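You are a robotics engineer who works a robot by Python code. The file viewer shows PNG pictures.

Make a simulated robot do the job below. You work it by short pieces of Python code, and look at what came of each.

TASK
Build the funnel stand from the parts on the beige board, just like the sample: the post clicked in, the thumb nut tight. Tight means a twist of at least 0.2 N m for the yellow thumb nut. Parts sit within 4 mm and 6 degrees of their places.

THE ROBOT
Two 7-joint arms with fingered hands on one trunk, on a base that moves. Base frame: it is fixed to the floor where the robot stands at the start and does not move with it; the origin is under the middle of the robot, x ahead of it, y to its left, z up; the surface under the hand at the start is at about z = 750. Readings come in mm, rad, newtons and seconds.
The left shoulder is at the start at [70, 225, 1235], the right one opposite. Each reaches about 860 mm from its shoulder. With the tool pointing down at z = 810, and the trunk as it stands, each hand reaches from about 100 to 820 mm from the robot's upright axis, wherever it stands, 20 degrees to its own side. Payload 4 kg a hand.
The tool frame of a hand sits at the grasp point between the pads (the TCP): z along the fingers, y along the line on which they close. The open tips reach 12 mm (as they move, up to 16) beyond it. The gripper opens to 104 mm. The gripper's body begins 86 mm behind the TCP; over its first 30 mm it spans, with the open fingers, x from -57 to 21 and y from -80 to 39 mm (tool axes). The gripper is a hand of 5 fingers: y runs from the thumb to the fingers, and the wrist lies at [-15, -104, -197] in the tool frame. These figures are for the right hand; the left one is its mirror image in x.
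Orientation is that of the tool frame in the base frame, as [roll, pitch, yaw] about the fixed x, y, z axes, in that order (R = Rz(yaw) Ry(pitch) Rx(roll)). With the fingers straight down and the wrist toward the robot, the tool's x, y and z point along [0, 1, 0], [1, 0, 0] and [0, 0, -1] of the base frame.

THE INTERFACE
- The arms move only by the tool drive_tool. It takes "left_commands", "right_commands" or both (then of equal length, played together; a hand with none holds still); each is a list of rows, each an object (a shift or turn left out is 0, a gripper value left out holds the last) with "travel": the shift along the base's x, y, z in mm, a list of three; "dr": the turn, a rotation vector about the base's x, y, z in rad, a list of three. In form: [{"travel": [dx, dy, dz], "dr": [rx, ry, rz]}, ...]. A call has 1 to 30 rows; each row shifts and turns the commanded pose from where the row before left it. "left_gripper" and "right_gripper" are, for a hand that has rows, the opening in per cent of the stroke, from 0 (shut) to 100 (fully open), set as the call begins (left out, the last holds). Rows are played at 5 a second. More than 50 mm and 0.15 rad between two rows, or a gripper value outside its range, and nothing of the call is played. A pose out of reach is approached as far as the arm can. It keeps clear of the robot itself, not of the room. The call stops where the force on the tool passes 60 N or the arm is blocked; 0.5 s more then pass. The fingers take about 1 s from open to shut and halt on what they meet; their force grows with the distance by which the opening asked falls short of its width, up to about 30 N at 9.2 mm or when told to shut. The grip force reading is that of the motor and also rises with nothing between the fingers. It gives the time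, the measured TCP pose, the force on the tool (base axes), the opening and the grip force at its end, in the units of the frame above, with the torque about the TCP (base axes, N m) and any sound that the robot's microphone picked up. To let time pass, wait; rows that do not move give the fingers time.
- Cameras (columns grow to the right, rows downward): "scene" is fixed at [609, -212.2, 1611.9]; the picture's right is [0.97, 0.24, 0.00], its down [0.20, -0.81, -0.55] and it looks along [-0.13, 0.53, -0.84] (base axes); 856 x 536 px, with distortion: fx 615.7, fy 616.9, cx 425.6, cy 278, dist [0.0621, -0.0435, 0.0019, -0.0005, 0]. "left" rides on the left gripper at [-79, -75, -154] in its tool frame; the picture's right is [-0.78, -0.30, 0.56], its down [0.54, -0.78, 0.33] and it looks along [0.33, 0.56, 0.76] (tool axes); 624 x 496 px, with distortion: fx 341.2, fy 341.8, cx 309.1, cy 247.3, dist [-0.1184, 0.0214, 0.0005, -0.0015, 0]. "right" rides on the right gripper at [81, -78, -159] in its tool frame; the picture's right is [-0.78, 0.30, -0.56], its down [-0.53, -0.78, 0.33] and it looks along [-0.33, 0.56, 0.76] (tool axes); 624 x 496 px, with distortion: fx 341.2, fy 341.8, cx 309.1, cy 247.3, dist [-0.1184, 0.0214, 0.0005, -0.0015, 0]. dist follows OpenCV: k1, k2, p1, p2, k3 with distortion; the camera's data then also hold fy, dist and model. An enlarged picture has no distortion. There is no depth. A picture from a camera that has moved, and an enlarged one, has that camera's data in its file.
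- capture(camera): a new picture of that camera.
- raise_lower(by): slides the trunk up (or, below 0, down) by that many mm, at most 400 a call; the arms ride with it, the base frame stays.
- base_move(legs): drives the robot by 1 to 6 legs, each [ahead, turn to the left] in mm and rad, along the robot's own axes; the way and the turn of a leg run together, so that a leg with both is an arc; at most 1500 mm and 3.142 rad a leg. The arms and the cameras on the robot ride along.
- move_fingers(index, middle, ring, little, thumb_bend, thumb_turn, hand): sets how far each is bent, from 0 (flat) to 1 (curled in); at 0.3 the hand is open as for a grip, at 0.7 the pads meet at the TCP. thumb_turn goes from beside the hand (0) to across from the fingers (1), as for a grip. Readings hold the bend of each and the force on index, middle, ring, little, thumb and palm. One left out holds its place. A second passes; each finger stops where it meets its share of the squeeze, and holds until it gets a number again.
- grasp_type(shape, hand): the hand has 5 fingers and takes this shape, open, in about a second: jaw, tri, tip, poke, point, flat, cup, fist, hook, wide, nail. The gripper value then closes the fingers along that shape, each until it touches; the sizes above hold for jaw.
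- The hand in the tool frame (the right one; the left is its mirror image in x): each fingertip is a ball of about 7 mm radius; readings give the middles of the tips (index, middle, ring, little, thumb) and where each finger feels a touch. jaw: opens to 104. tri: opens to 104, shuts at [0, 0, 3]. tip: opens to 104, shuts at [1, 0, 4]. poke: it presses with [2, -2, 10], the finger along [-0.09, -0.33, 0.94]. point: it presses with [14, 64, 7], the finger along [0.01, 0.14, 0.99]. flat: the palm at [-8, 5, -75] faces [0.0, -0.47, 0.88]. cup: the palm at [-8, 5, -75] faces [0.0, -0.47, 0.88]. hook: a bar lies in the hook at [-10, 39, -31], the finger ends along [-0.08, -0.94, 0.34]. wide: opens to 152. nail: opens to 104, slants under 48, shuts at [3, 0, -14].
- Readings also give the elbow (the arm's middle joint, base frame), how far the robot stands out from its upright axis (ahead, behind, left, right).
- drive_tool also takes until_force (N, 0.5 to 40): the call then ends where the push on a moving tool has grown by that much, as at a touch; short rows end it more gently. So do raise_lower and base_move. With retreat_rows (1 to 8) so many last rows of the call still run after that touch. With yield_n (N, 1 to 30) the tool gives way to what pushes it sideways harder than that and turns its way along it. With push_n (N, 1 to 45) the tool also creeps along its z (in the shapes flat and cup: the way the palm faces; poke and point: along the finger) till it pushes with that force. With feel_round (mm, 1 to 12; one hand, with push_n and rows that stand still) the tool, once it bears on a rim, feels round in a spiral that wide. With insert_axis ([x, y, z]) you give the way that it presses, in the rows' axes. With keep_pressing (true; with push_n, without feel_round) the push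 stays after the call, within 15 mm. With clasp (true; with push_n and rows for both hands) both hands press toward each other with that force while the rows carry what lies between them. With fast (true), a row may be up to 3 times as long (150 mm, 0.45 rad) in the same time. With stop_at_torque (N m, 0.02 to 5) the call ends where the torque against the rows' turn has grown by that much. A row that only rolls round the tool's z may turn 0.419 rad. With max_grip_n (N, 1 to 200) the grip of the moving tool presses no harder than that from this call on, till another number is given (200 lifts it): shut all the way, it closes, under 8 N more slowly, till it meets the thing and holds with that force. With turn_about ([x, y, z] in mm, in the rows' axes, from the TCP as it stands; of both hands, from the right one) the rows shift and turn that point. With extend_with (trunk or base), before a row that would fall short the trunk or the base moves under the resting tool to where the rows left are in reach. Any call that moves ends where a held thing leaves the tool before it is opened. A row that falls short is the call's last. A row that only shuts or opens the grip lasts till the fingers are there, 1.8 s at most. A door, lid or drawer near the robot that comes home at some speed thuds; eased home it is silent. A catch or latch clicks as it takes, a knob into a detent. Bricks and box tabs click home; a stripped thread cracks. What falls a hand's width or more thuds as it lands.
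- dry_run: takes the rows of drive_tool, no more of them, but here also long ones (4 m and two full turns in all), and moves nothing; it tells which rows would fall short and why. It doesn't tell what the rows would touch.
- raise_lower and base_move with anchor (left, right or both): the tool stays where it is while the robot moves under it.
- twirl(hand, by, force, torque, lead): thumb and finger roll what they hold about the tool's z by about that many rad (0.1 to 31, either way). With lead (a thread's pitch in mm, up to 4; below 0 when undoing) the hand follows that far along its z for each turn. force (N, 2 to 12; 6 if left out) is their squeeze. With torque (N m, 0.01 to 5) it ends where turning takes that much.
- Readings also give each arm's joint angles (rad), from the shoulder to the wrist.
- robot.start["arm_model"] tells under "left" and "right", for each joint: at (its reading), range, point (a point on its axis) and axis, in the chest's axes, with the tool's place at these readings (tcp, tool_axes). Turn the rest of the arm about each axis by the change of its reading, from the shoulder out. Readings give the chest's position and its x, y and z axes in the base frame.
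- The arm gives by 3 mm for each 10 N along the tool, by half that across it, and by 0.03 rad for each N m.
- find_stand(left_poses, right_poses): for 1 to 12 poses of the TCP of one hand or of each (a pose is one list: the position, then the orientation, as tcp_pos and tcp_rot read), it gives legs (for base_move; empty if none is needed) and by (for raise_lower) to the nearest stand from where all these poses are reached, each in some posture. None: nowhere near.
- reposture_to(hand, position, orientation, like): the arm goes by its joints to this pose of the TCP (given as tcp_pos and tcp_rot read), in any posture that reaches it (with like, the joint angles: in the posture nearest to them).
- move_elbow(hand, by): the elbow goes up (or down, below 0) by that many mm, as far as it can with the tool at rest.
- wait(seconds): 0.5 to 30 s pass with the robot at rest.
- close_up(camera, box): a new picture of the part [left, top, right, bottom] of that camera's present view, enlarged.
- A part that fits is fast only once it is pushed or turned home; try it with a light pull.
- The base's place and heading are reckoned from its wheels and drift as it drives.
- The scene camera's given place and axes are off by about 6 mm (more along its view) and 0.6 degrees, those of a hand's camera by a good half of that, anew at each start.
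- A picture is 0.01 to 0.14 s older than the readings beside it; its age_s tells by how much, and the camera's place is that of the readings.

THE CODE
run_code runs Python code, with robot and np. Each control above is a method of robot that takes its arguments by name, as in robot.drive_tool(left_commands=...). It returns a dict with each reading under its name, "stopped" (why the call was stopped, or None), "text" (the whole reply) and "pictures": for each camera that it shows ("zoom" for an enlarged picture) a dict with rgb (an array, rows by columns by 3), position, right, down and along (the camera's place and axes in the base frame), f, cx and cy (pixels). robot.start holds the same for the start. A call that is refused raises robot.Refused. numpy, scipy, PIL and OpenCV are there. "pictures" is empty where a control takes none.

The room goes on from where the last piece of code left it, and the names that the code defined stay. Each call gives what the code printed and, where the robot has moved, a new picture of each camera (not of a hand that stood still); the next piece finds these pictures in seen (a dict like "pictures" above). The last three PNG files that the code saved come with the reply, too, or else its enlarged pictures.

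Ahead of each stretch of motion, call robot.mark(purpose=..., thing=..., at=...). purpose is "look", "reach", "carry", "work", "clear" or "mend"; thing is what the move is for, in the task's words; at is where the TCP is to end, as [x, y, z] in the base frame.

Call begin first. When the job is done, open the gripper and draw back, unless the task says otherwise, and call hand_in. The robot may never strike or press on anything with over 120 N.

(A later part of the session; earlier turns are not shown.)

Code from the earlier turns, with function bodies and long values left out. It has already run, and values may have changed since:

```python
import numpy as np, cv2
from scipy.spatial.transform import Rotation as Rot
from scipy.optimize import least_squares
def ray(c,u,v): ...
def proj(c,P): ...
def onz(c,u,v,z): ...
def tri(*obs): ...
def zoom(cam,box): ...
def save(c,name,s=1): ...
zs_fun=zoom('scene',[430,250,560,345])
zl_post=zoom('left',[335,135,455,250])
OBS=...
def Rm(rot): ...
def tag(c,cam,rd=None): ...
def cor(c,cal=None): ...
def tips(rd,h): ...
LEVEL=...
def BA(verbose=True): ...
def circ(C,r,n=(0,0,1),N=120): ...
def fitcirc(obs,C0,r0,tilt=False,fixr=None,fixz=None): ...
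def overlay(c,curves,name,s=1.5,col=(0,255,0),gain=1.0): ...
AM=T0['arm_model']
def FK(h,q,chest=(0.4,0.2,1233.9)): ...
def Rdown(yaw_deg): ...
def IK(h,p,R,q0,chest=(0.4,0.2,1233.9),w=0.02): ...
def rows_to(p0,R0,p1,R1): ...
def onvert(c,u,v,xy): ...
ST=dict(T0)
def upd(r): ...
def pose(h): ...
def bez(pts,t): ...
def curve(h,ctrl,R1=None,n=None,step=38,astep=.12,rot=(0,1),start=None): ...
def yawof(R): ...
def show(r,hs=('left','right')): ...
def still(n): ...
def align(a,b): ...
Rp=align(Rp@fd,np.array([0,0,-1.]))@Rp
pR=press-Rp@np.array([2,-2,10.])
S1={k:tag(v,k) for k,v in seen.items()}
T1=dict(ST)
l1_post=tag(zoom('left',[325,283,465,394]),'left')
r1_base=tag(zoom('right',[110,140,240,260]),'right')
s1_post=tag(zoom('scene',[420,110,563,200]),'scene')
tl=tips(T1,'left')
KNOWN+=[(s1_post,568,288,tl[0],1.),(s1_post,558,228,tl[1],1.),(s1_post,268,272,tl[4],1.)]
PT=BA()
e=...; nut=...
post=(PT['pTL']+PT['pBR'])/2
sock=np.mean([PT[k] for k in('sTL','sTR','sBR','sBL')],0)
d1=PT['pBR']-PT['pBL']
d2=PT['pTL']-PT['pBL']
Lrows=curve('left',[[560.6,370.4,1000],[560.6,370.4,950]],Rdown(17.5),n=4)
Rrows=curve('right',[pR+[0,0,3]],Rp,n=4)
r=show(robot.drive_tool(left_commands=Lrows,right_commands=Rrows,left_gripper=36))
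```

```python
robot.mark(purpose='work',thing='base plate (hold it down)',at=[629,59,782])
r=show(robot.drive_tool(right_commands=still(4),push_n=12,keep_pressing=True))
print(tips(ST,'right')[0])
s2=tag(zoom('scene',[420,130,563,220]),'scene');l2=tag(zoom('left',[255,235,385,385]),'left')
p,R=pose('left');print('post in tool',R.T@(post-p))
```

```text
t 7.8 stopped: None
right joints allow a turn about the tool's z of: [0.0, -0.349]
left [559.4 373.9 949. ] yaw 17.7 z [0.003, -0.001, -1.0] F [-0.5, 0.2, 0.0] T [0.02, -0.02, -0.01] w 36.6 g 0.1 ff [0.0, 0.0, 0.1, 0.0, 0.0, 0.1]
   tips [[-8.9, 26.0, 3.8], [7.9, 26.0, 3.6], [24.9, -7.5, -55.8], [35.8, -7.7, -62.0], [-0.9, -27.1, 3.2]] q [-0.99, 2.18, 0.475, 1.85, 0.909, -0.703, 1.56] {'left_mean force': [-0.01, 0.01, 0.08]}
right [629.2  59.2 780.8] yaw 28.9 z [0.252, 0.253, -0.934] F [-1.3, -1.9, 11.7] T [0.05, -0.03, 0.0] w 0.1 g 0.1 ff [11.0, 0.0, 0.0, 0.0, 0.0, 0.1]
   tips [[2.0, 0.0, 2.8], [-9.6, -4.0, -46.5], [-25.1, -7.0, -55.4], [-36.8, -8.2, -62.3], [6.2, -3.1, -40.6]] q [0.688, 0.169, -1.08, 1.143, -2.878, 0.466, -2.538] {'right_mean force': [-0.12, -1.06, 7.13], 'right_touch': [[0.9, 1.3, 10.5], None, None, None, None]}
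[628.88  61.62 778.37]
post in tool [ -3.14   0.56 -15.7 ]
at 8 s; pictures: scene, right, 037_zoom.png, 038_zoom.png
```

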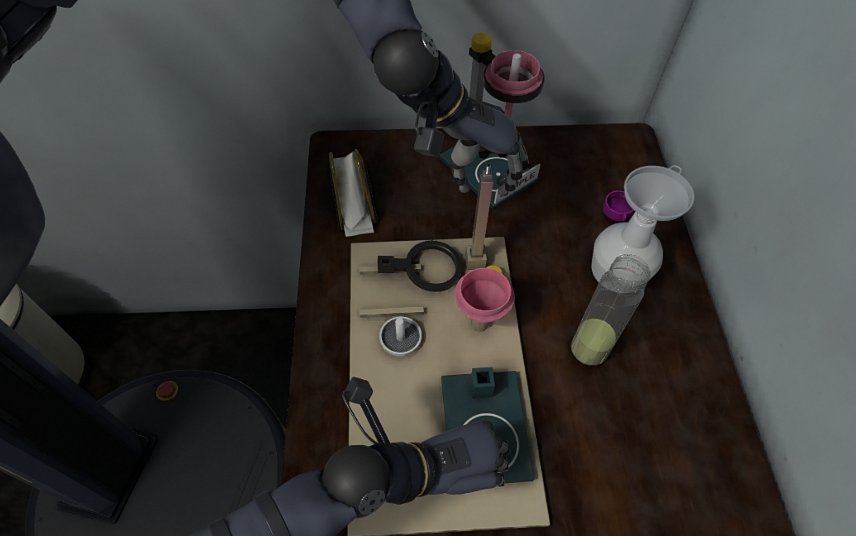

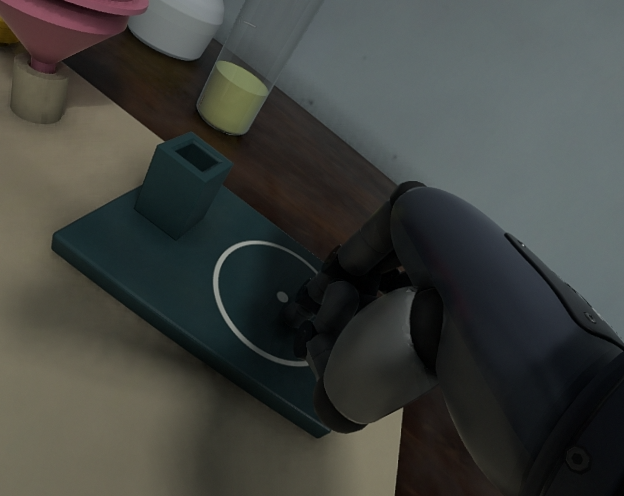

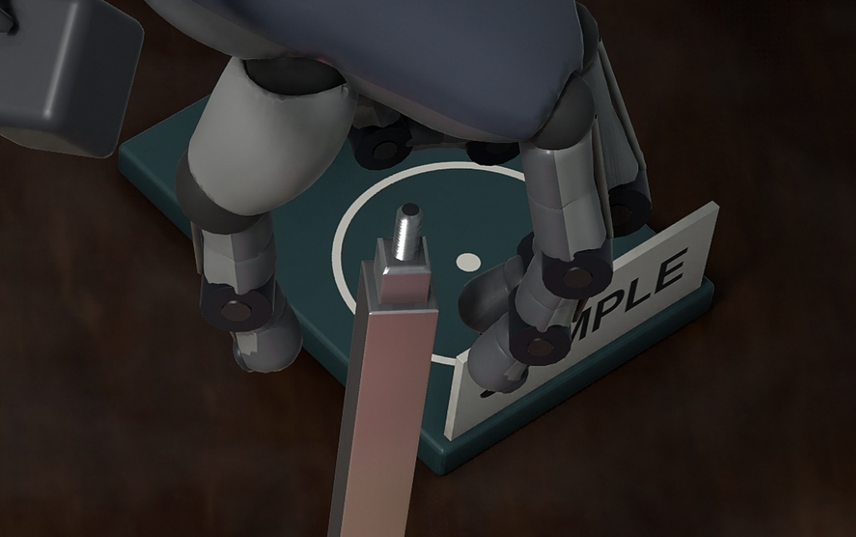

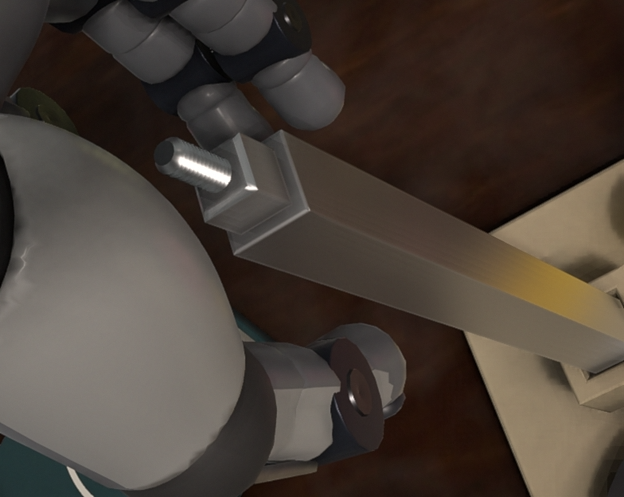

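```python
robot.mark(purpose='reach',thing='post',at=[561,371.5,949])
r=show(robot.drive_tool(left_commands=[{'travel':[1.4,-2.4,0]}]+still(1),left_gripper=26),['left'])
p,R=pose('left');print('post in tool',R.T@(post-p))
if abs((R.T@(post-p))[0]+.5)<1.6:
    r=show(robot.drive_tool(left_commands=still(3),left_gripper=0))
    s3=tag(zoom('scene',[430,150,550,290]),'scene');l3=tag(zoom('left',[255,235,445,385]),'left')
```

```text
t 9.4 stopped: None
left joints allow a turn about the tool's z of: [1.745, -1.222]
left [562.8 370.7 947.7] yaw 17.7 z [0.002, -0.001, -1.0] F [-0.3, -0.3, 0.1] T [0.04, 0.01, 0.02] w 26.5 g 0.1 ff [0.0, 0.0, 0.0, 0.0, 0.0, 0.1]
   tips [[-9.0, 21.2, 4.1], [8.1, 20.2, 4.6], [24.9, -7.5, -55.8], [37.1, -7.7, -61.5], [0.0, -20.5, 3.5]] q [-0.997, 2.192, 0.482, 1.841, 0.915, -0.703, 1.566] {}
post in tool [  0.94  -1.73 -17.01]
t 11.8 stopped: None
left joints allow a turn about the tool's z of: [1.745, -1.222]
left [562.5 371.5 947.5] yaw 17.5 z [0.007, -0.002, -1.0] F [0.7, 0.3, -1.5] T [0.06, -0.05, -0.15] w 7.4 g 30.1 ff [7.2, 21.4, 0.1, 0.0, 24.3, 0.1]
   tips [[-8.3, 4.6, 1.4], [9.5, 14.6, 3.5], [25.4, -5.7, -64.4], [36.9, -5.9, -70.2], [0.3, -10.6, 2.0]] q [-0.995, 2.189, 0.482, 1.847, 0.908, -0.703, 1.566] {'left_mean force': [0.26, -0.34, -0.12], 'left_touch': [[-3.7, 4.7, 1.2], [7.9, 9.1, 4.0], None, None, [1.7, -5.0, 2.0]]}
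right [632.   60.9 781.2] yaw 29.1 z [0.255, 0.252, -0.934] F [2.1, 1.2, 13.2] T [0.03, 0.02, -0.03] w 0.1 g 0.1 ff [12.3, 0.0, 0.1, 0.1, 0.0, 0.1]
   tips [[3.1, -5.2, 1.0], [-9.6, -4.0, -46.5], [-25.1, -7.0, -55.4], [-36.8, -8.2, -62.3], [6.2, -3.1, -40.6]] q [0.663, 0.152, -1.025, 1.141, -2.866, 0.475, -2.608] {'right_mean force': [2.27, 0.13, 11.94], 'right_touch': [[1.6, -4.2, 8.1], None, None, None, None]}
at 12 s; pictures: scene, left, 042_zoom.png, 043_zoom.png
```

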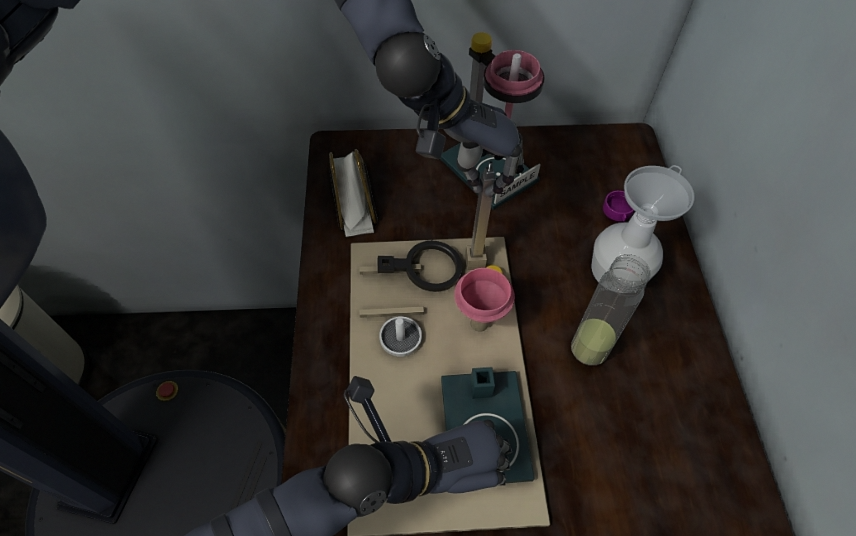

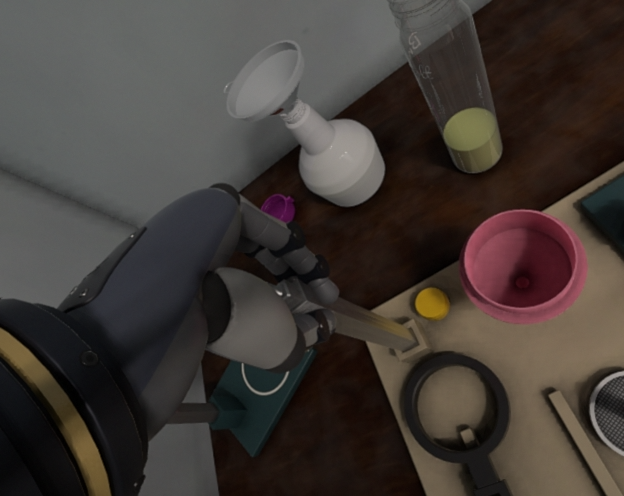

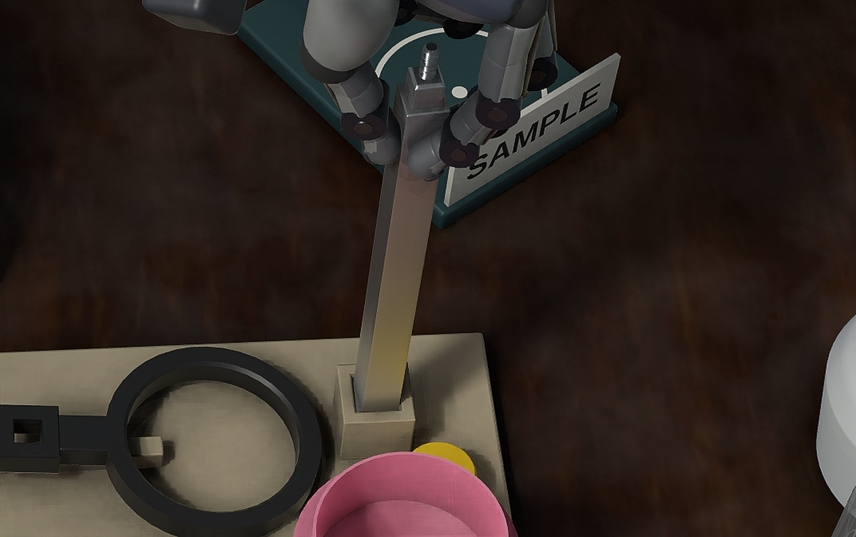

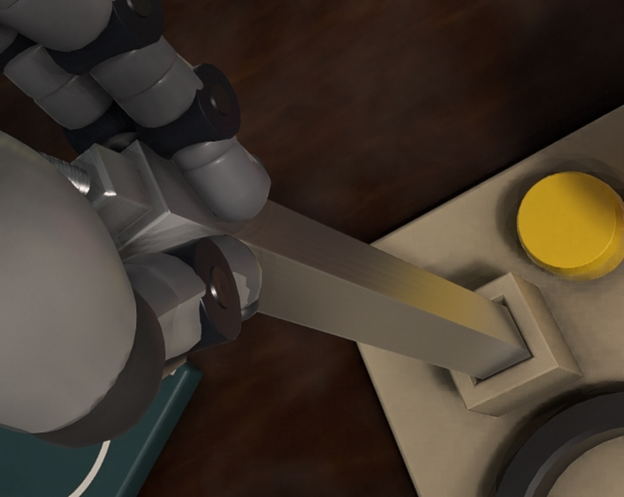

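```python
def poly(h,way,R1=None,vmax=40,v0=10,v1=10,acc=10,rad=40,rot=(0,1),astep=.13,start=None):
    """rows along a polyline with rounded corners; speeds in mm a row"""
    p0,R0=start or pose(h);R1=R0 if R1 is None else R1
    W=[np.array(p0,float)]+[np.array(w,float) for w in way];C=[W[0]]
    for i in range(1,len(W)-1):
        a,b=W[i-1]-W[i],W[i+1]-W[i];la,lb=np.linalg.norm(a),np.linalg.norm(b)
        r=rad[i-1] if hasattr(rad,'__len__') else rad
        ra=min(r,la*(1 if i==1 else .5));rb=min(r,lb*(1 if i==len(W)-2 else .5))
        C+=[bez([W[i]+a/la*ra,W[i],W[i]+b/lb*rb],t) for t in np.linspace(0,1,30)]
    C=np.array(C+[W[-1]]);s=np.r_[0,np.cumsum(np.linalg.norm(np.diff(C,axis=0),axis=1))];L=s[-1]
    rv=Rot.from_matrix(R1@R0.T).as_rotvec();ang=np.linalg.norm(rv)
    ss=np.linspace(0,L,600)
    v=np.minimum(vmax,np.minimum(np.sqrt(v0**2+2*acc*ss),np.sqrt(v1**2+2*acc*(L-ss))))
    if ang>1e-6:
        m=(ss>=rot[0]*L)&(ss<=rot[1]*L);v[m]=np.minimum(v[m],astep/ang*(rot[1]-rot[0])*L)
    t=np.r_[0,np.cumsum(np.diff(ss)/v[1:])];n=int(np.ceil(t[-1]));u=np.interp(np.linspace(0,t[-1],n+1),t,ss)
    P=np.c_[[np.interp(u,s,C[:,i]) for i in range(3)]].T;w=np.clip((u/L-rot[0])/(rot[1]-rot[0]),0,1)
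    poly.P=P;poly.R=[Rot.from_rotvec(x*rv).as_matrix()@R0 for x in w]
    return [{'travel':[float(x) for x in i],'dr':[float(x) for x in j]} for i,j in zip(np.diff(P,axis=0),np.outer(np.diff(w),rv))]
p,R=pose('left')
rows=poly('left',[[p[0],p[1],1080],[610.5,147,1080],[610.5,147,1018]],vmax=32,v0=8,v1=8,acc=6,rad=[60,50])
print(len(rows));print(poly.P-[0,0,187.5])
print(robot.dry_run(left_commands=rows)['text'])
robot.mark(purpose='carry',thing='post',at=[611,148,959])
r=show(robot.drive_tool(left_commands=rows))
```

```text
15
[[562.5  371.5  760.  ]
 [562.5  371.5  771.2 ]
 [562.5  371.5  788.36]
 [562.5  371.5  811.49]
 [562.56 371.21 840.57]
 [564.49 362.18 870.75]
 [569.78 337.43 889.09]
 [576.39 306.54 892.5 ]
 [583.06 275.34 892.5 ]
 [589.73 244.14 892.5 ]
 [596.4  212.93 892.5 ]
 [603.06 181.81 891.26]
 [608.24 157.56 878.14]
 [610.21 148.37 857.82]
 [610.5  147.   841.22]
 [610.5  147.   830.5 ]]
left hand would fall short: row 13, 14, 15 (row 13: joint 1, 2 at its end (1 is at the shoulder); short by 21.0 mm and 0.0 rad; another posture of the arm reaches the last pose; with extend_with the robot looks for a place from which the rows are in reach)
left fingertips at the last pose, as now bent (base frame): [[616.0, 139.0, 1019.0], [621.0, 158.0, 1016.0], [596.0, 168.0, 1084.0], [593.0, 179.0, 1090.0], [600.0, 143.0, 1018.0]]
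t 15.6 stopped: None
left hand out of reach, approached as far as the arm can: row 13 (row 13: joint 1, 2 at its end (1 is at the shoulder); short by 20.0 mm and 0.0 rad)
left joints allow a turn about the tool's z of: [1.745, 0.0]
left [ 605.5  157.1 1064.9] yaw 17.5 z [0.003, -0.004, -1.0] F [0.6, 0.0, -2.2] T [0.0, 0.0, 0.0] w 5.7 g 29.5 ff [11.0, 28.3, 0.0, 0.0, 28.0, 0.0]
   tips [[-9.3, 4.3, 1.8], [9.3, 12.7, 4.7], [24.8, -4.1, -65.5], [36.8, -5.3, -70.7], [-1.4, -7.3, 1.9]] q [-1.145, 2.566, 1.087, 1.751, 1.21, -1.208, 1.576] {'left_touch': [[-3.8, 3.6, 1.9], [8.0, 9.9, 4.2], None, None, [1.2, -5.0, 2.7]]}
right [630.6  62.  780.8] yaw 29.1 z [0.253, 0.252, -0.934] F [-0.2, 0.9, 12.5] T [0.02, 0.08, -0.01] w 0.1 g 0.1 ff [12.3, 0.0, 0.0, 0.0, 0.0, 0.0]
   tips [[3.6, -7.3, -0.2], [-9.6, -4.0, -46.5], [-25.1, -7.0, -55.4], [-36.8, -8.2, -62.3], [6.2, -3.1, -40.6]] q [0.663, 0.154, -1.026, 1.148, -2.862, 0.482, -2.608] {'right_touch': [[1.8, -6.4, 7.1], None, None, None, None]}
at 16 s; pictures: scene, left
```

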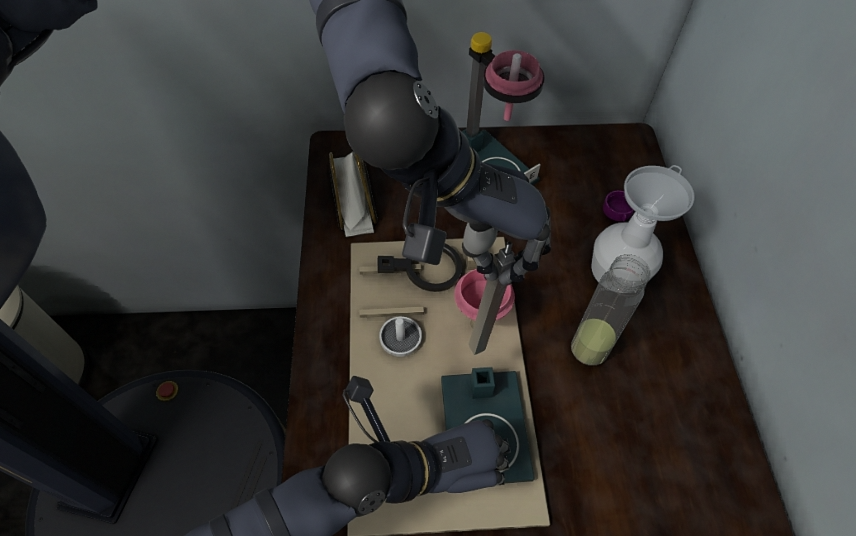

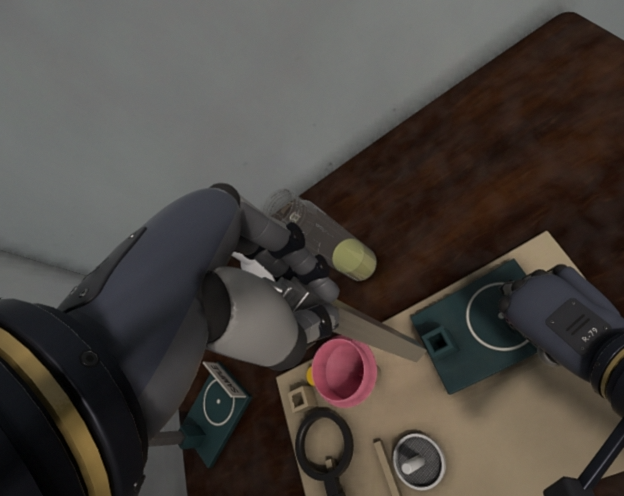

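```python
p,R=pose('left');q0=np.array(ST['left_joint angles']);print(ST['left_elbow'],FK('left',q0)[0],p)
def dry(h,seq,start=None):
    seq=[start or pose(h)]+[(np.array(a,float),b) for a,b in seq]
    t=robot.dry_run(**{h+'_commands':[rows_to(*a,*b) for a,b in zip(seq,seq[1:])]})['text']
    return t.split('\n')[0]
for via in ([[500,260,1090]],[[450,320,1090]],[[400,360,1090]],[[380,400,1090]],[[350,400,1100]],[[400,360,1120],[480,400,1090]],[[380,420,1075],[560,371,1080]]):
    print(via,dry('left',[(v,R) for v in via]+[([610,148,1080],R),([610,148,955],R)]))
obst={'funnel':([589,260],46,865),'bottle':([758,263],36,978),'flask':([791,417],55,952),'sample':([563,567],48,1018),'samplepost':([502,616],20,1002),'rightcam':([486,54],40,950),'rwrist':([505,-50],55,985),'napkin':([335,450],70,860)}
def sweep(q0,q1):
    out=[]
    for t in np.linspace(0,1,21):
        P,Q,pts=FK('left',q0+(q1-q0)*t);out.append(np.r_[P,P+Q@[3,2,188]])
    return np.array(out)
for tgt in ([610,148,1080],[560,220,1120],[500,300,1120],[450,350,1120]):
    q1,e,m,el=IK('left',np.array(tgt,float),R,np.array([1.39,.61,-1.57,1.7,.77,-1.41,1.49]))
    S=sweep(q0,q1);d=np.array(tgt)-p;d/=np.linalg.norm(d)
    t=np.clip((S[:,:3]-p)@d,0,np.linalg.norm(np.array(tgt)-p));dev=np.linalg.norm(S[:,:3]-p-np.outer(t,d),axis=1).max()
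    print(tgt,q1,el,'dev',dev,'min z',S[:,2].min(),S[:,5].min());print(S[::4].round())
```

```text
[335.7, 389.8, 1340.3] [ 606.75  157.99 1065.16] [ 605.5  157.1 1064.9]
[[500, 260, 1090]] left hand would fall short: row 2, 3 (row 2: joint 1, 2 at its end (1 is at the shoulder); short by 7.0 mm and 0.0 rad; another posture of the arm reaches the last pose; with extend_with the robot looks for a place from which the rows are in reach)
[[450, 320, 1090]] left hand would fall short: row 2, 3 (row 2: joint 1, 2 at its end (1 is at the shoulder); short by 8.0 mm and 0.0 rad; another posture of the arm reaches the last pose; with extend_with the robot looks for a place from which the rows are in reach)
[[400, 360, 1090]] left hand would fall short: row 2, 3 (row 2: joint 1, 2 at its end (1 is at the shoulder); short by 8.0 mm and 0.0 rad; another posture of the arm reaches the last pose; with extend_with the robot looks for a place from which the rows are in reach)
[[380, 400, 1090]] left hand would fall short: row 2, 3 (row 2: joint 1, 2 at its end (1 is at the shoulder); short by 8.0 mm and 0.0 rad; another posture of the arm reaches the last pose; with extend_with the robot looks for a place from which the rows are in reach)
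[[350, 400, 1100]] left hand would fall short: row 2, 3 (row 2: joint 1, 2 at its end (1 is at the shoulder); short by 9.0 mm and 0.0 rad; another posture of the arm reaches the last pose; with extend_with the robot looks for a place from which the rows are in reach)
[[400, 360, 1120], [480, 400, 1090]] left hand would fall short: row 3, 4 (row 3: joint 1, 2 at its end (1 is at the shoulder); short by 8.0 mm and 0.0 rad; another posture of the arm reaches the last pose; with extend_with the robot looks for a place from which the rows are in reach)
[[380, 420, 1075], [560, 371, 1080]] left hand would fall short: row 3, 4 (row 3: joint 1, 2 at its end (1 is at the shoulder); short by 9.0 mm and 0.0 rad; another posture of the arm reaches the last pose; with extend_with the robot looks for a place from which the rows are in reach)
[610, 148, 1080] [ 1.75  0.62 -1.68  1.73  1.07 -1.45  1.46] [ 347.1   399.02 1282.61] dev 461.8512140292336 min z 976.895335767915 806.9744043447806
[[ 607.  158. 1065.  608.  161.  877.]
 [ 576.  472. 1168.  600.  504.  984.]
 [ 476.  599. 1102.  500.  591.  916.]
 [ 503.  498.  989.  518.  431.  814.]
 [ 581.  290.  996.  569.  216.  823.]
 [ 610.  148. 1080.  612.  151.  892.]]
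[560, 220, 1120] [ 1.86  0.87 -1.67  1.94  1.15 -1.49  1.38] [ 288.63  465.11 1296.86] dev 366.9315061261808 min z 1040.7900078393295 864.227458453692
[[ 607.  158. 1065.  608.  161.  877.]
 [ 575.  445. 1179.  598.  484.  997.]
 [ 474.  574. 1146.  496.  581.  960.]
 [ 479.  507. 1055.  497.  457.  874.]
 [ 539.  339. 1053.  537.  278.  876.]
 [ 560.  220. 1120.  562.  223.  932.]]
[500, 300, 1120] [ 1.79  1.2  -1.54  2.15  1.16 -1.52  1.24] [ 206.16  524.73 1265.48] dev 267.8302701155342 min z 1065.1577977089278 877.152317850231
[[ 607.  158. 1065.  608.  161.  877.]
 [ 577.  413. 1183.  597.  462. 1003.]
 [ 472.  550. 1185.  487.  584. 1001.]
 [ 441.  531. 1110.  452.  519.  922.]
 [ 478.  411. 1082.  480.  378.  897.]
 [ 500.  300. 1120.  502.  303.  932.]]
[450, 350, 1120] [ 1.62  1.43 -1.31  2.27  1.19 -1.52  1.11] [ 134.37  549.23 1242.33] dev 202.85906806679515 min z 1065.1577977089278 877.152317850231
[[ 607.  158. 1065.  608.  161.  877.]
 [ 580.  381. 1180.  598.  435. 1001.]
 [ 480.  519. 1208.  491.  571. 1028.]
 [ 421.  534. 1153.  427.  551.  966.]
 [ 430.  454. 1110.  433.  444.  922.]
 [ 450.  350. 1120.  452.  353.  932.]]
at 16 s; pictures: scene
```

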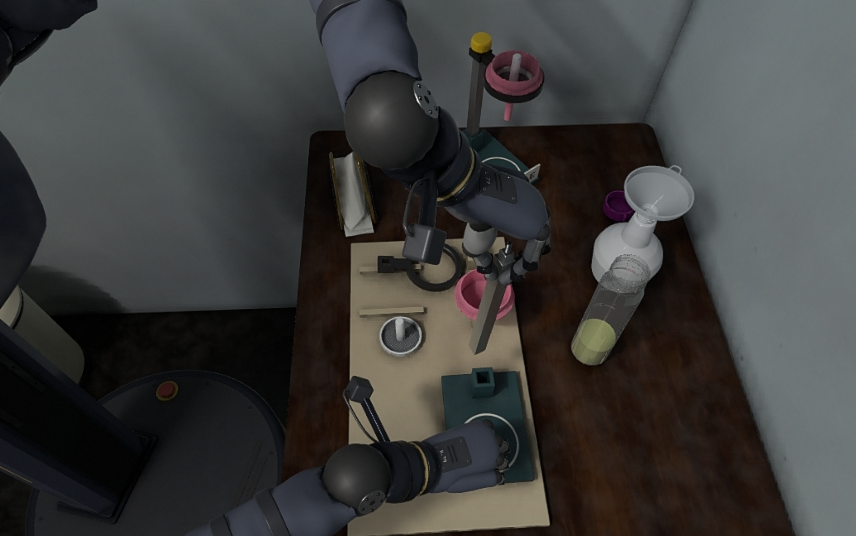

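```python
p,R=pose('left')
Es=np.array(AM['left']['point'][1])+[0.4,330.5,1233.9]
V=np.array([400,357,1078.]);W=V+R@[15,-104,-197]
pts=np.array(AM['left']['point']);print('upper',np.linalg.norm(pts[3]-pts[1]),'fore',np.linalg.norm(pts[5]-pts[3]),'W-E*',np.linalg.norm(W-Es))
rows=poly('left',[V],vmax=42,v0=12,v1=12,acc=10)
t=robot.dry_run(left_commands=rows)['text'];print(t)
if t.startswith('every row'):
    robot.mark(purpose='mend',thing='post (arm posture)',at=V.tolist())
    r=show(robot.drive_tool(left_commands=rows),['left']);print(ST['left_elbow'])
    p,R=pose('left');print('W-E*',np.linalg.norm(p+R@[15,-104,-197]-Es))
    print(dry('left',[([610,148,1080],R),([610,148,955],R)]))
```

```text
upper 330.61568323356954 fore 310.6179325151721 W-E* 313.81593457610813
every row is in reach
left fingertips at the last pose, as now bent (base frame): [[409.0, 350.0, 1076.0], [412.0, 369.0, 1074.0], [390.0, 379.0, 1143.0], [386.0, 391.0, 1149.0], [395.0, 352.0, 1076.0]]
t 17.9 stopped: None
left joints allow a turn about the tool's z of: [4.014, -2.094]
left [ 402.2  355.  1080.4] yaw 17.5 z [0.003, -0.005, -1.0] F [-0.4, -0.2, -0.9] T [-0.02, -0.04, 0.03] w 5.4 g 30.3 ff [5.2, 27.1, 0.0, 0.1, 27.1, 0.0]
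   tips [[-7.8, 3.6, 2.9], [9.3, 13.2, 3.5], [24.8, -4.1, -65.5], [36.8, -5.3, -70.7], [0.9, -9.7, 2.5]] q [-0.482, 1.524, 0.681, 2.438, 1.108, -1.456, 1.145] {'left_touch': [[-3.3, 2.5, 1.4], [7.3, 11.2, 3.4], None, None, [2.6, -4.2, 1.6]]}
[82.0, 555.5, 1225.9]
W-E* 316.9911682074043
every row is in reach
at 18 s; pictures: scene, left
```

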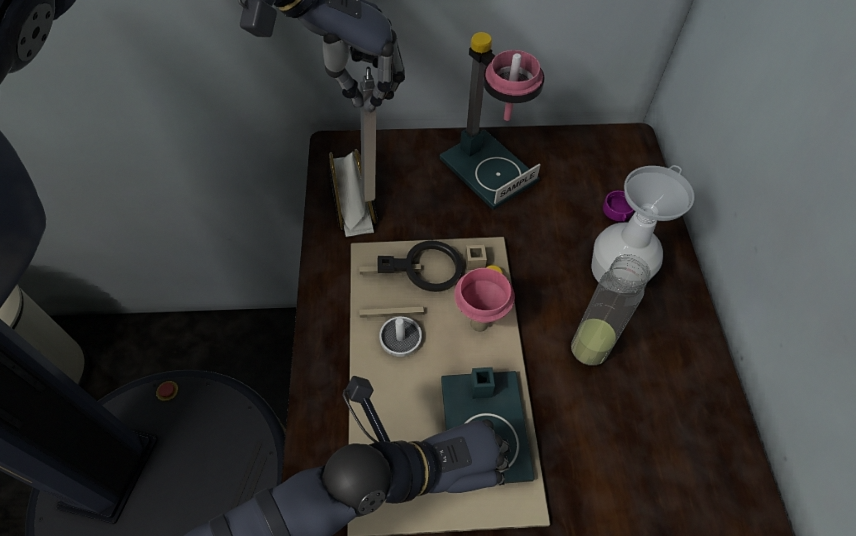

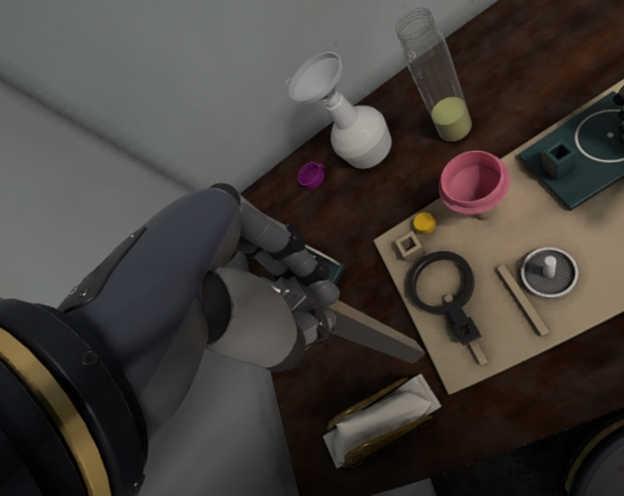

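```python
r=show(robot.move_elbow(hand='left',by=-120),['left']);print(ST['left_elbow'])
p,R=pose('left');print(dry('left',[([610,148,1080],R),([610,148,955],R)]))
T4=dict(ST)
s4=tag(zoom('scene',[320,55,420,215]),'scene')
s4b=tag(zoom('scene',[300,135,443,225]),'scene')
l4=tag(zoom('left',[270,255,440,390]),'left')
```

```text
t 19.7 stopped: None

left [ 401.9  355.  1080.8] yaw 17.6 z [0.003, -0.004, -1.0] F [0.3, 0.2, -1.3] T [-0.02, 0.0, 0.0] w 5.4 g 29.9 ff [5.0, 27.1, 0.0, 0.1, 27.2, 0.1]
   tips [[-7.8, 3.6, 2.9], [9.3, 13.2, 3.5], [24.8, -4.1, -65.5], [36.8, -5.3, -70.7], [0.9, -9.7, 2.5]] q [0.201, 1.171, 0.166, 2.436, 0.981, -1.785, 0.955] {'left_touch': [[-3.3, 2.4, 2.3], [7.8, 11.5, 4.1], None, None, [2.0, -4.2, 2.0]]}
[114.7, 529.0, 1118.9]
every row is in reach
at 20 s; pictures: scene, 062_zoom.png, 063_zoom.png, 064_zoom.png
```

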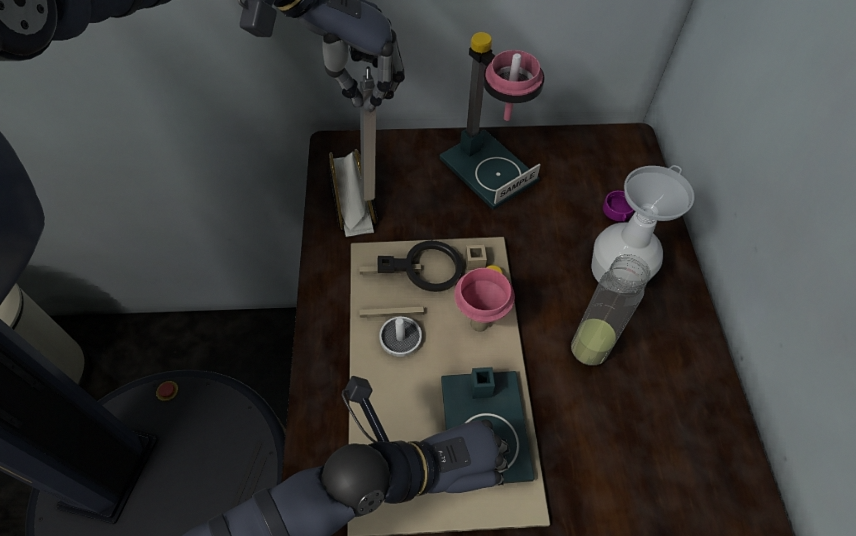

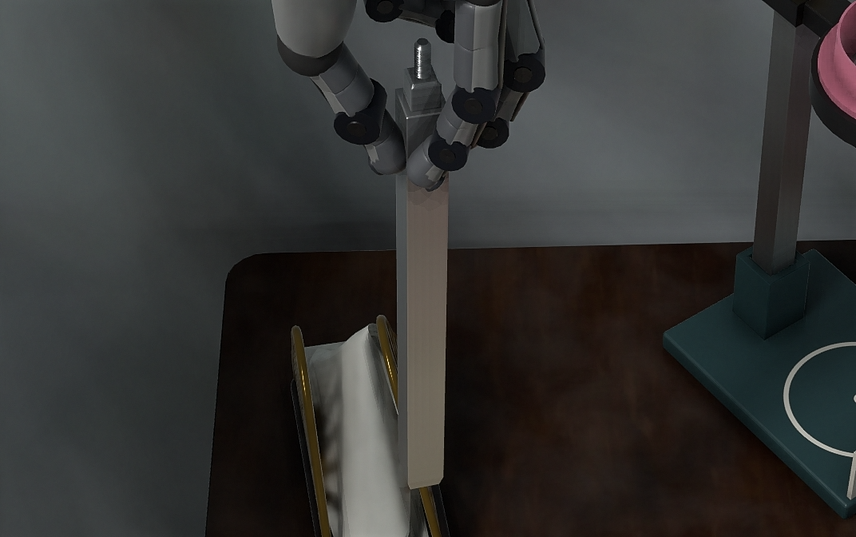

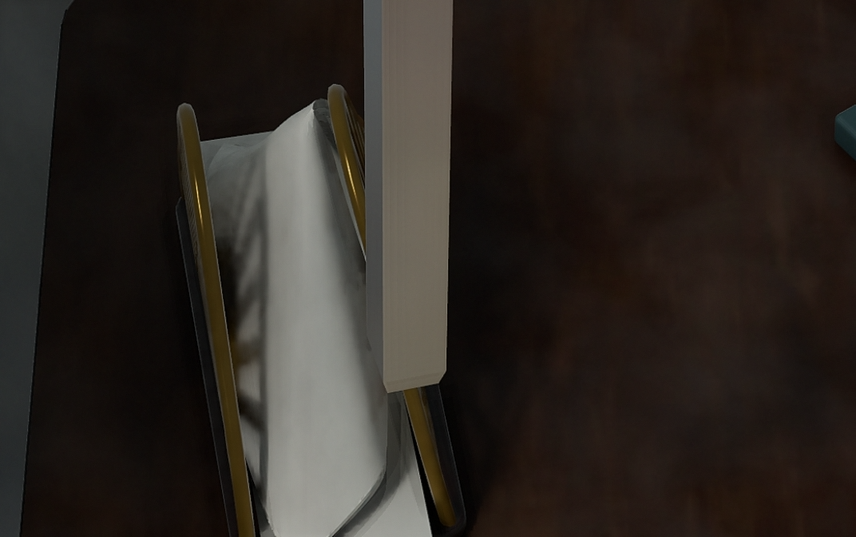

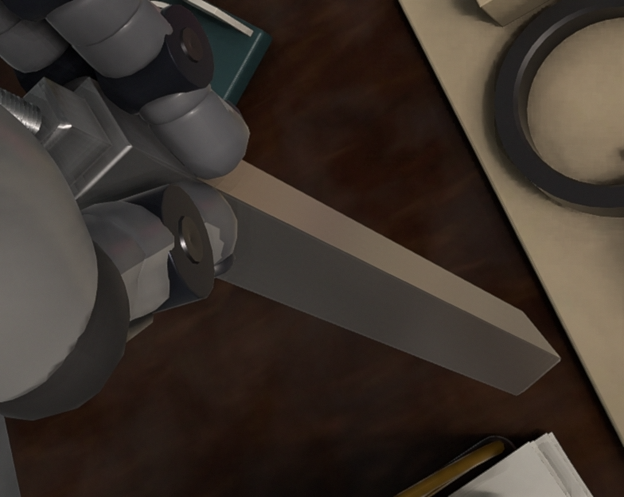

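```python
hw=7.8
PM={'stud':[0,0,24.3],'uBL':[-hw,-hw,0],'uBR':[hw,-hw,0],'uTL':[-hw,hw,0],'uTR':[hw,hw,0],'lBL':[-hw,-hw,-203],'lBR':[hw,-hw,-203],'lTL':[-hw,hw,-203],'lTR':[hw,hw,-203]}
def fitpose(model,obs,p0,yaw0,level=None):
    def res(x):
        R=Rot.from_rotvec(x[3:]).as_matrix()@Rot.from_euler('z',yaw0,degrees=True).as_matrix();r=[]
        for c,k,u,v in obs:
            d=cor(c);P=x[:3]+R@model[k];r+=list((proj(d,P)[0]-[u,v])*((P-d['position'])@d['along'])/d['f'])
        if level: r+=[x[3]*level,x[4]*level]
        return r
    s=least_squares(res,np.r_[p0,0,0,0],x_scale=[1,1,1,.01,.01,.01],loss='soft_l1',f_scale=.5)
    R=Rot.from_rotvec(s.x[3:]).as_matrix()@Rot.from_euler('z',yaw0,degrees=True).as_matrix()
    print('pos',s.x[:3],'rpy',Rot.from_matrix(R).as_euler('xyz',degrees=True),'res',np.round(s.fun,1))
    return s.x[:3],R
pp,Rq=fitpose(PM,[(s4,'stud',423,43),(s4,'uBL',408,116),(s4,'uTL',397,90),(s4b,'lBL',384,381),(s4b,'lBR',446,373),(s4b,'lTL',367,336),
 (l4,'uBL',131,146),(l4,'uBR',91,78),(l4,'uTL',77,198),(l4,'lBL',560,358),(l4,'lBR',522,310),(l4,'lTL',517,394)],[402,358,1098],30)
p,R=pose('left')
inp,inR=R.T@(pp-p),R.T@Rq
print('in hand',inp,'axis',inR[:,2],'bottom',R.T@(pp+Rq@[0,0,-204.8]-p))
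def Rz(d): return Rot.from_euler('z',d,degrees=True).as_matrix()
def hand_for(objp,objR,inp,inR):
    R=objR@inR.T;return np.array(objp)-R@inp,R
ph,Rh=hand_for([sock[0],sock[1],814.2+204.8+10],Rz(18.1),inp,inR);print(ph,yawof(Rh),Rh[:,2])
```

```text
pos [ 406.45  357.43 1101.28] rpy [ 1.79  3.66 31.54] res [-0.3  0.2 -0.5  0.5 -0.6 -0.7  0.3  1.1  0.2  0.2  0.5  0.5 -0.  -2.6 -0.4 -2.8 -2.8 -0.  -0.1  0.3  0.1  0.9 -0.3  0.4]
in hand [  0.84   5.1  -20.48] axis [-0.02  0.07 -1.  ] bottom [  4.93  -9.46 183.76]
[ 608.02  148.94 1008.23] 4.253809251641609 [ 0.07 -0.01 -1.  ]
at 20 s; pictures: none, as the robot has not moved
```

```python
oS=[(s4,'stud',423,43),(s4,'uBL',408,116),(s4,'uTL',397,90),(s4b,'lBL',384,381),(s4b,'lBR',446,373),(s4b,'lTL',367,336)]
oL=[(l4,'uBL',131,146),(l4,'uBR',91,78),(l4,'lBL',560,358),(l4,'lBR',522,310),(l4,'lTL',517,394)]
def postwire(pp,Rq):
    P={k:pp+Rq@v for k,v in PM.items()}
    return [np.array([P[a+k] for k in('BL','BR','TR','TL','BL')]) for a in 'ul']+[np.array([P['u'+k],P['l'+k]]) for k in('BL','BR','TL')]+[P['stud'][None]]
for o in (oS,oL,oS+oL):
    pp,Rq=fitpose(PM,o,[402,358,1098],30)
    print('   in hand',R.T@(pp-p),'bottom',R.T@(pp+Rq@[0,0,-204.8]-p))
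overlay(l4,postwire(pp,Rq),'a.png',gain=1.5);overlay(s4,postwire(pp,Rq)+[x[None] for x in tips(ST,'left')],'b.png',gain=1.5)
```

```text
pos [ 401.88  371.09 1089.43] rpy [ 0.89  4.11 31.71] res [ 0.2  0.3 -0.1  0.1 -0.1 -0.7  0.   0.4 -0.4 -0.5  0.3  0.1]
   in hand [15.3   4.86 -8.7 ] bottom [ 15.83 -10.49 195.52]
pos [ 404.29  358.46 1099.56] rpy [ 1.19  3.07 31.36] res [ 0.2  0.1 -0.2 -0.1 -0.1 -0.2  0.2  0.5 -0.1 -0.1]
   in hand [  2.48   3.35 -18.77] bottom [  5.03  -8.64 185.67]
pos [ 406.42  357.71 1101.21] rpy [ 1.69  3.7  30.95] res [-0.2  0.1 -0.6  0.3 -0.5 -0.9  0.3  1.1  0.2  0.2  0.6  0.4 -0.2 -2.4 -0.5 -2.7 -0.2  0.4  0.1  0.9 -0.4  0.4]
   in hand [  1.11   5.16 -20.41] bottom [  4.97  -9.41 183.84]
at 20 s; pictures: a.png, b.png
```

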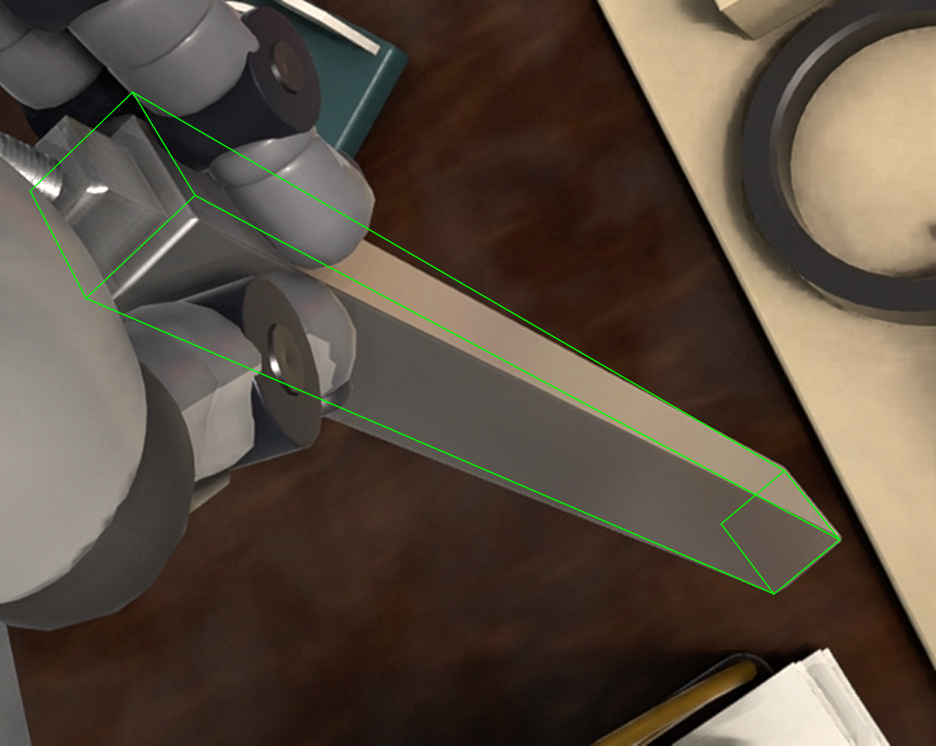

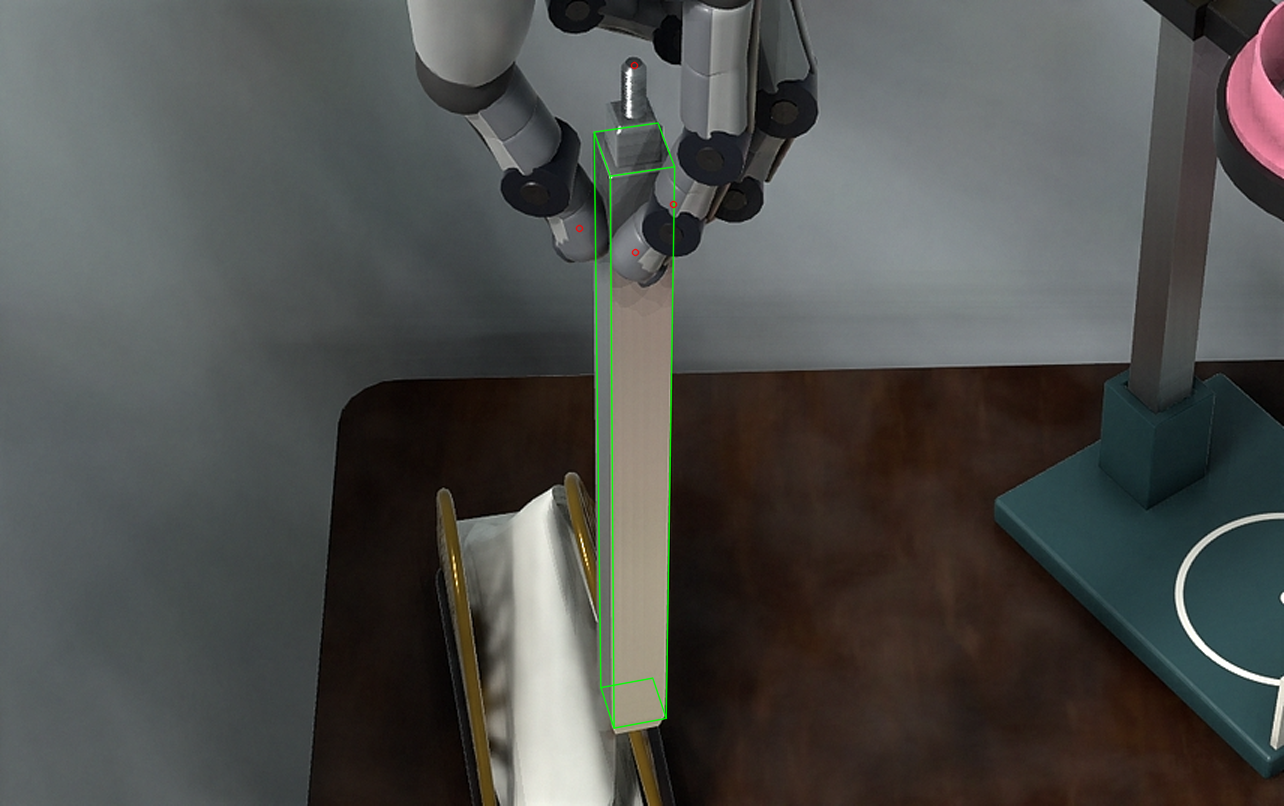

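```python
pp,Rq=fitpose(PM,oL,[402,358,1098],30)
p,R=pose('left');inp,inR=R.T@(pp-p),R.T@Rq
ph,Rh=hand_for([sock[0],sock[1],814.2+204.8+10],Rz(18.1),inp,inR);print(ph,yawof(Rh),Rh[:,2])
def go(h,rows,**kw):
    t=robot.dry_run(**{h+'_commands':rows})['text']
    if not t.startswith('every row'):
        print('NOT RUN:',t);return None
    return show(robot.drive_tool(**{h+'_commands':rows},**kw),[h])
rows=poly('left',[[ph[0]-5,ph[1]+2,1078],ph],Rh,vmax=40,v0=10,v1=6,acc=7,rad=55,rot=(0,.85))
robot.mark(purpose='carry',thing='post',at=(ph-[0,0,53]).tolist())
r=go('left',rows+still(1))
T5=dict(ST)
r5=tag(zoom('right',[120,40,270,200]),'right')
s5=tag(zoom('scene',[420,330,563,420]),'scene')
l5=tag(zoom('left',[270,255,470,410]),'left')
```

```text
pos [ 404.29  358.46 1099.56] rpy [ 1.19  3.07 31.36] res [ 0.2  0.1 -0.2 -0.1 -0.1 -0.2  0.2  0.5 -0.1 -0.1]
[ 609.52  147.58 1010.1 ] 4.383365033983456 [ 0.06 -0.01 -1.  ]
t 23.0 stopped: None
left joints allow a turn about the tool's z of: [2.967, -2.269]
left [ 607.9  148.2 1007.5] yaw 4.7 z [0.061, -0.011, -0.998] F [0.2, -0.3, -1.7] T [-0.03, 0.02, -0.01] w 6.2 g 29.6 ff [5.5, 27.0, 0.0, 0.0, 26.5, 0.0]
   tips [[-7.8, 3.6, 2.9], [9.3, 13.2, 3.5], [24.8, -4.1, -65.5], [36.8, -5.3, -70.7], [0.9, -9.7, 2.5]] q [0.955, 0.539, -0.86, 1.796, 0.511, -1.576, 0.916] {'left_touch': [[-3.4, 3.0, 2.2], [8.1, 11.0, 2.7], None, None, [1.4, -4.4, 2.3]]}
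at 23 s; pictures: scene, left, 068_zoom.png, 069_zoom.png, 070_zoom.png
```

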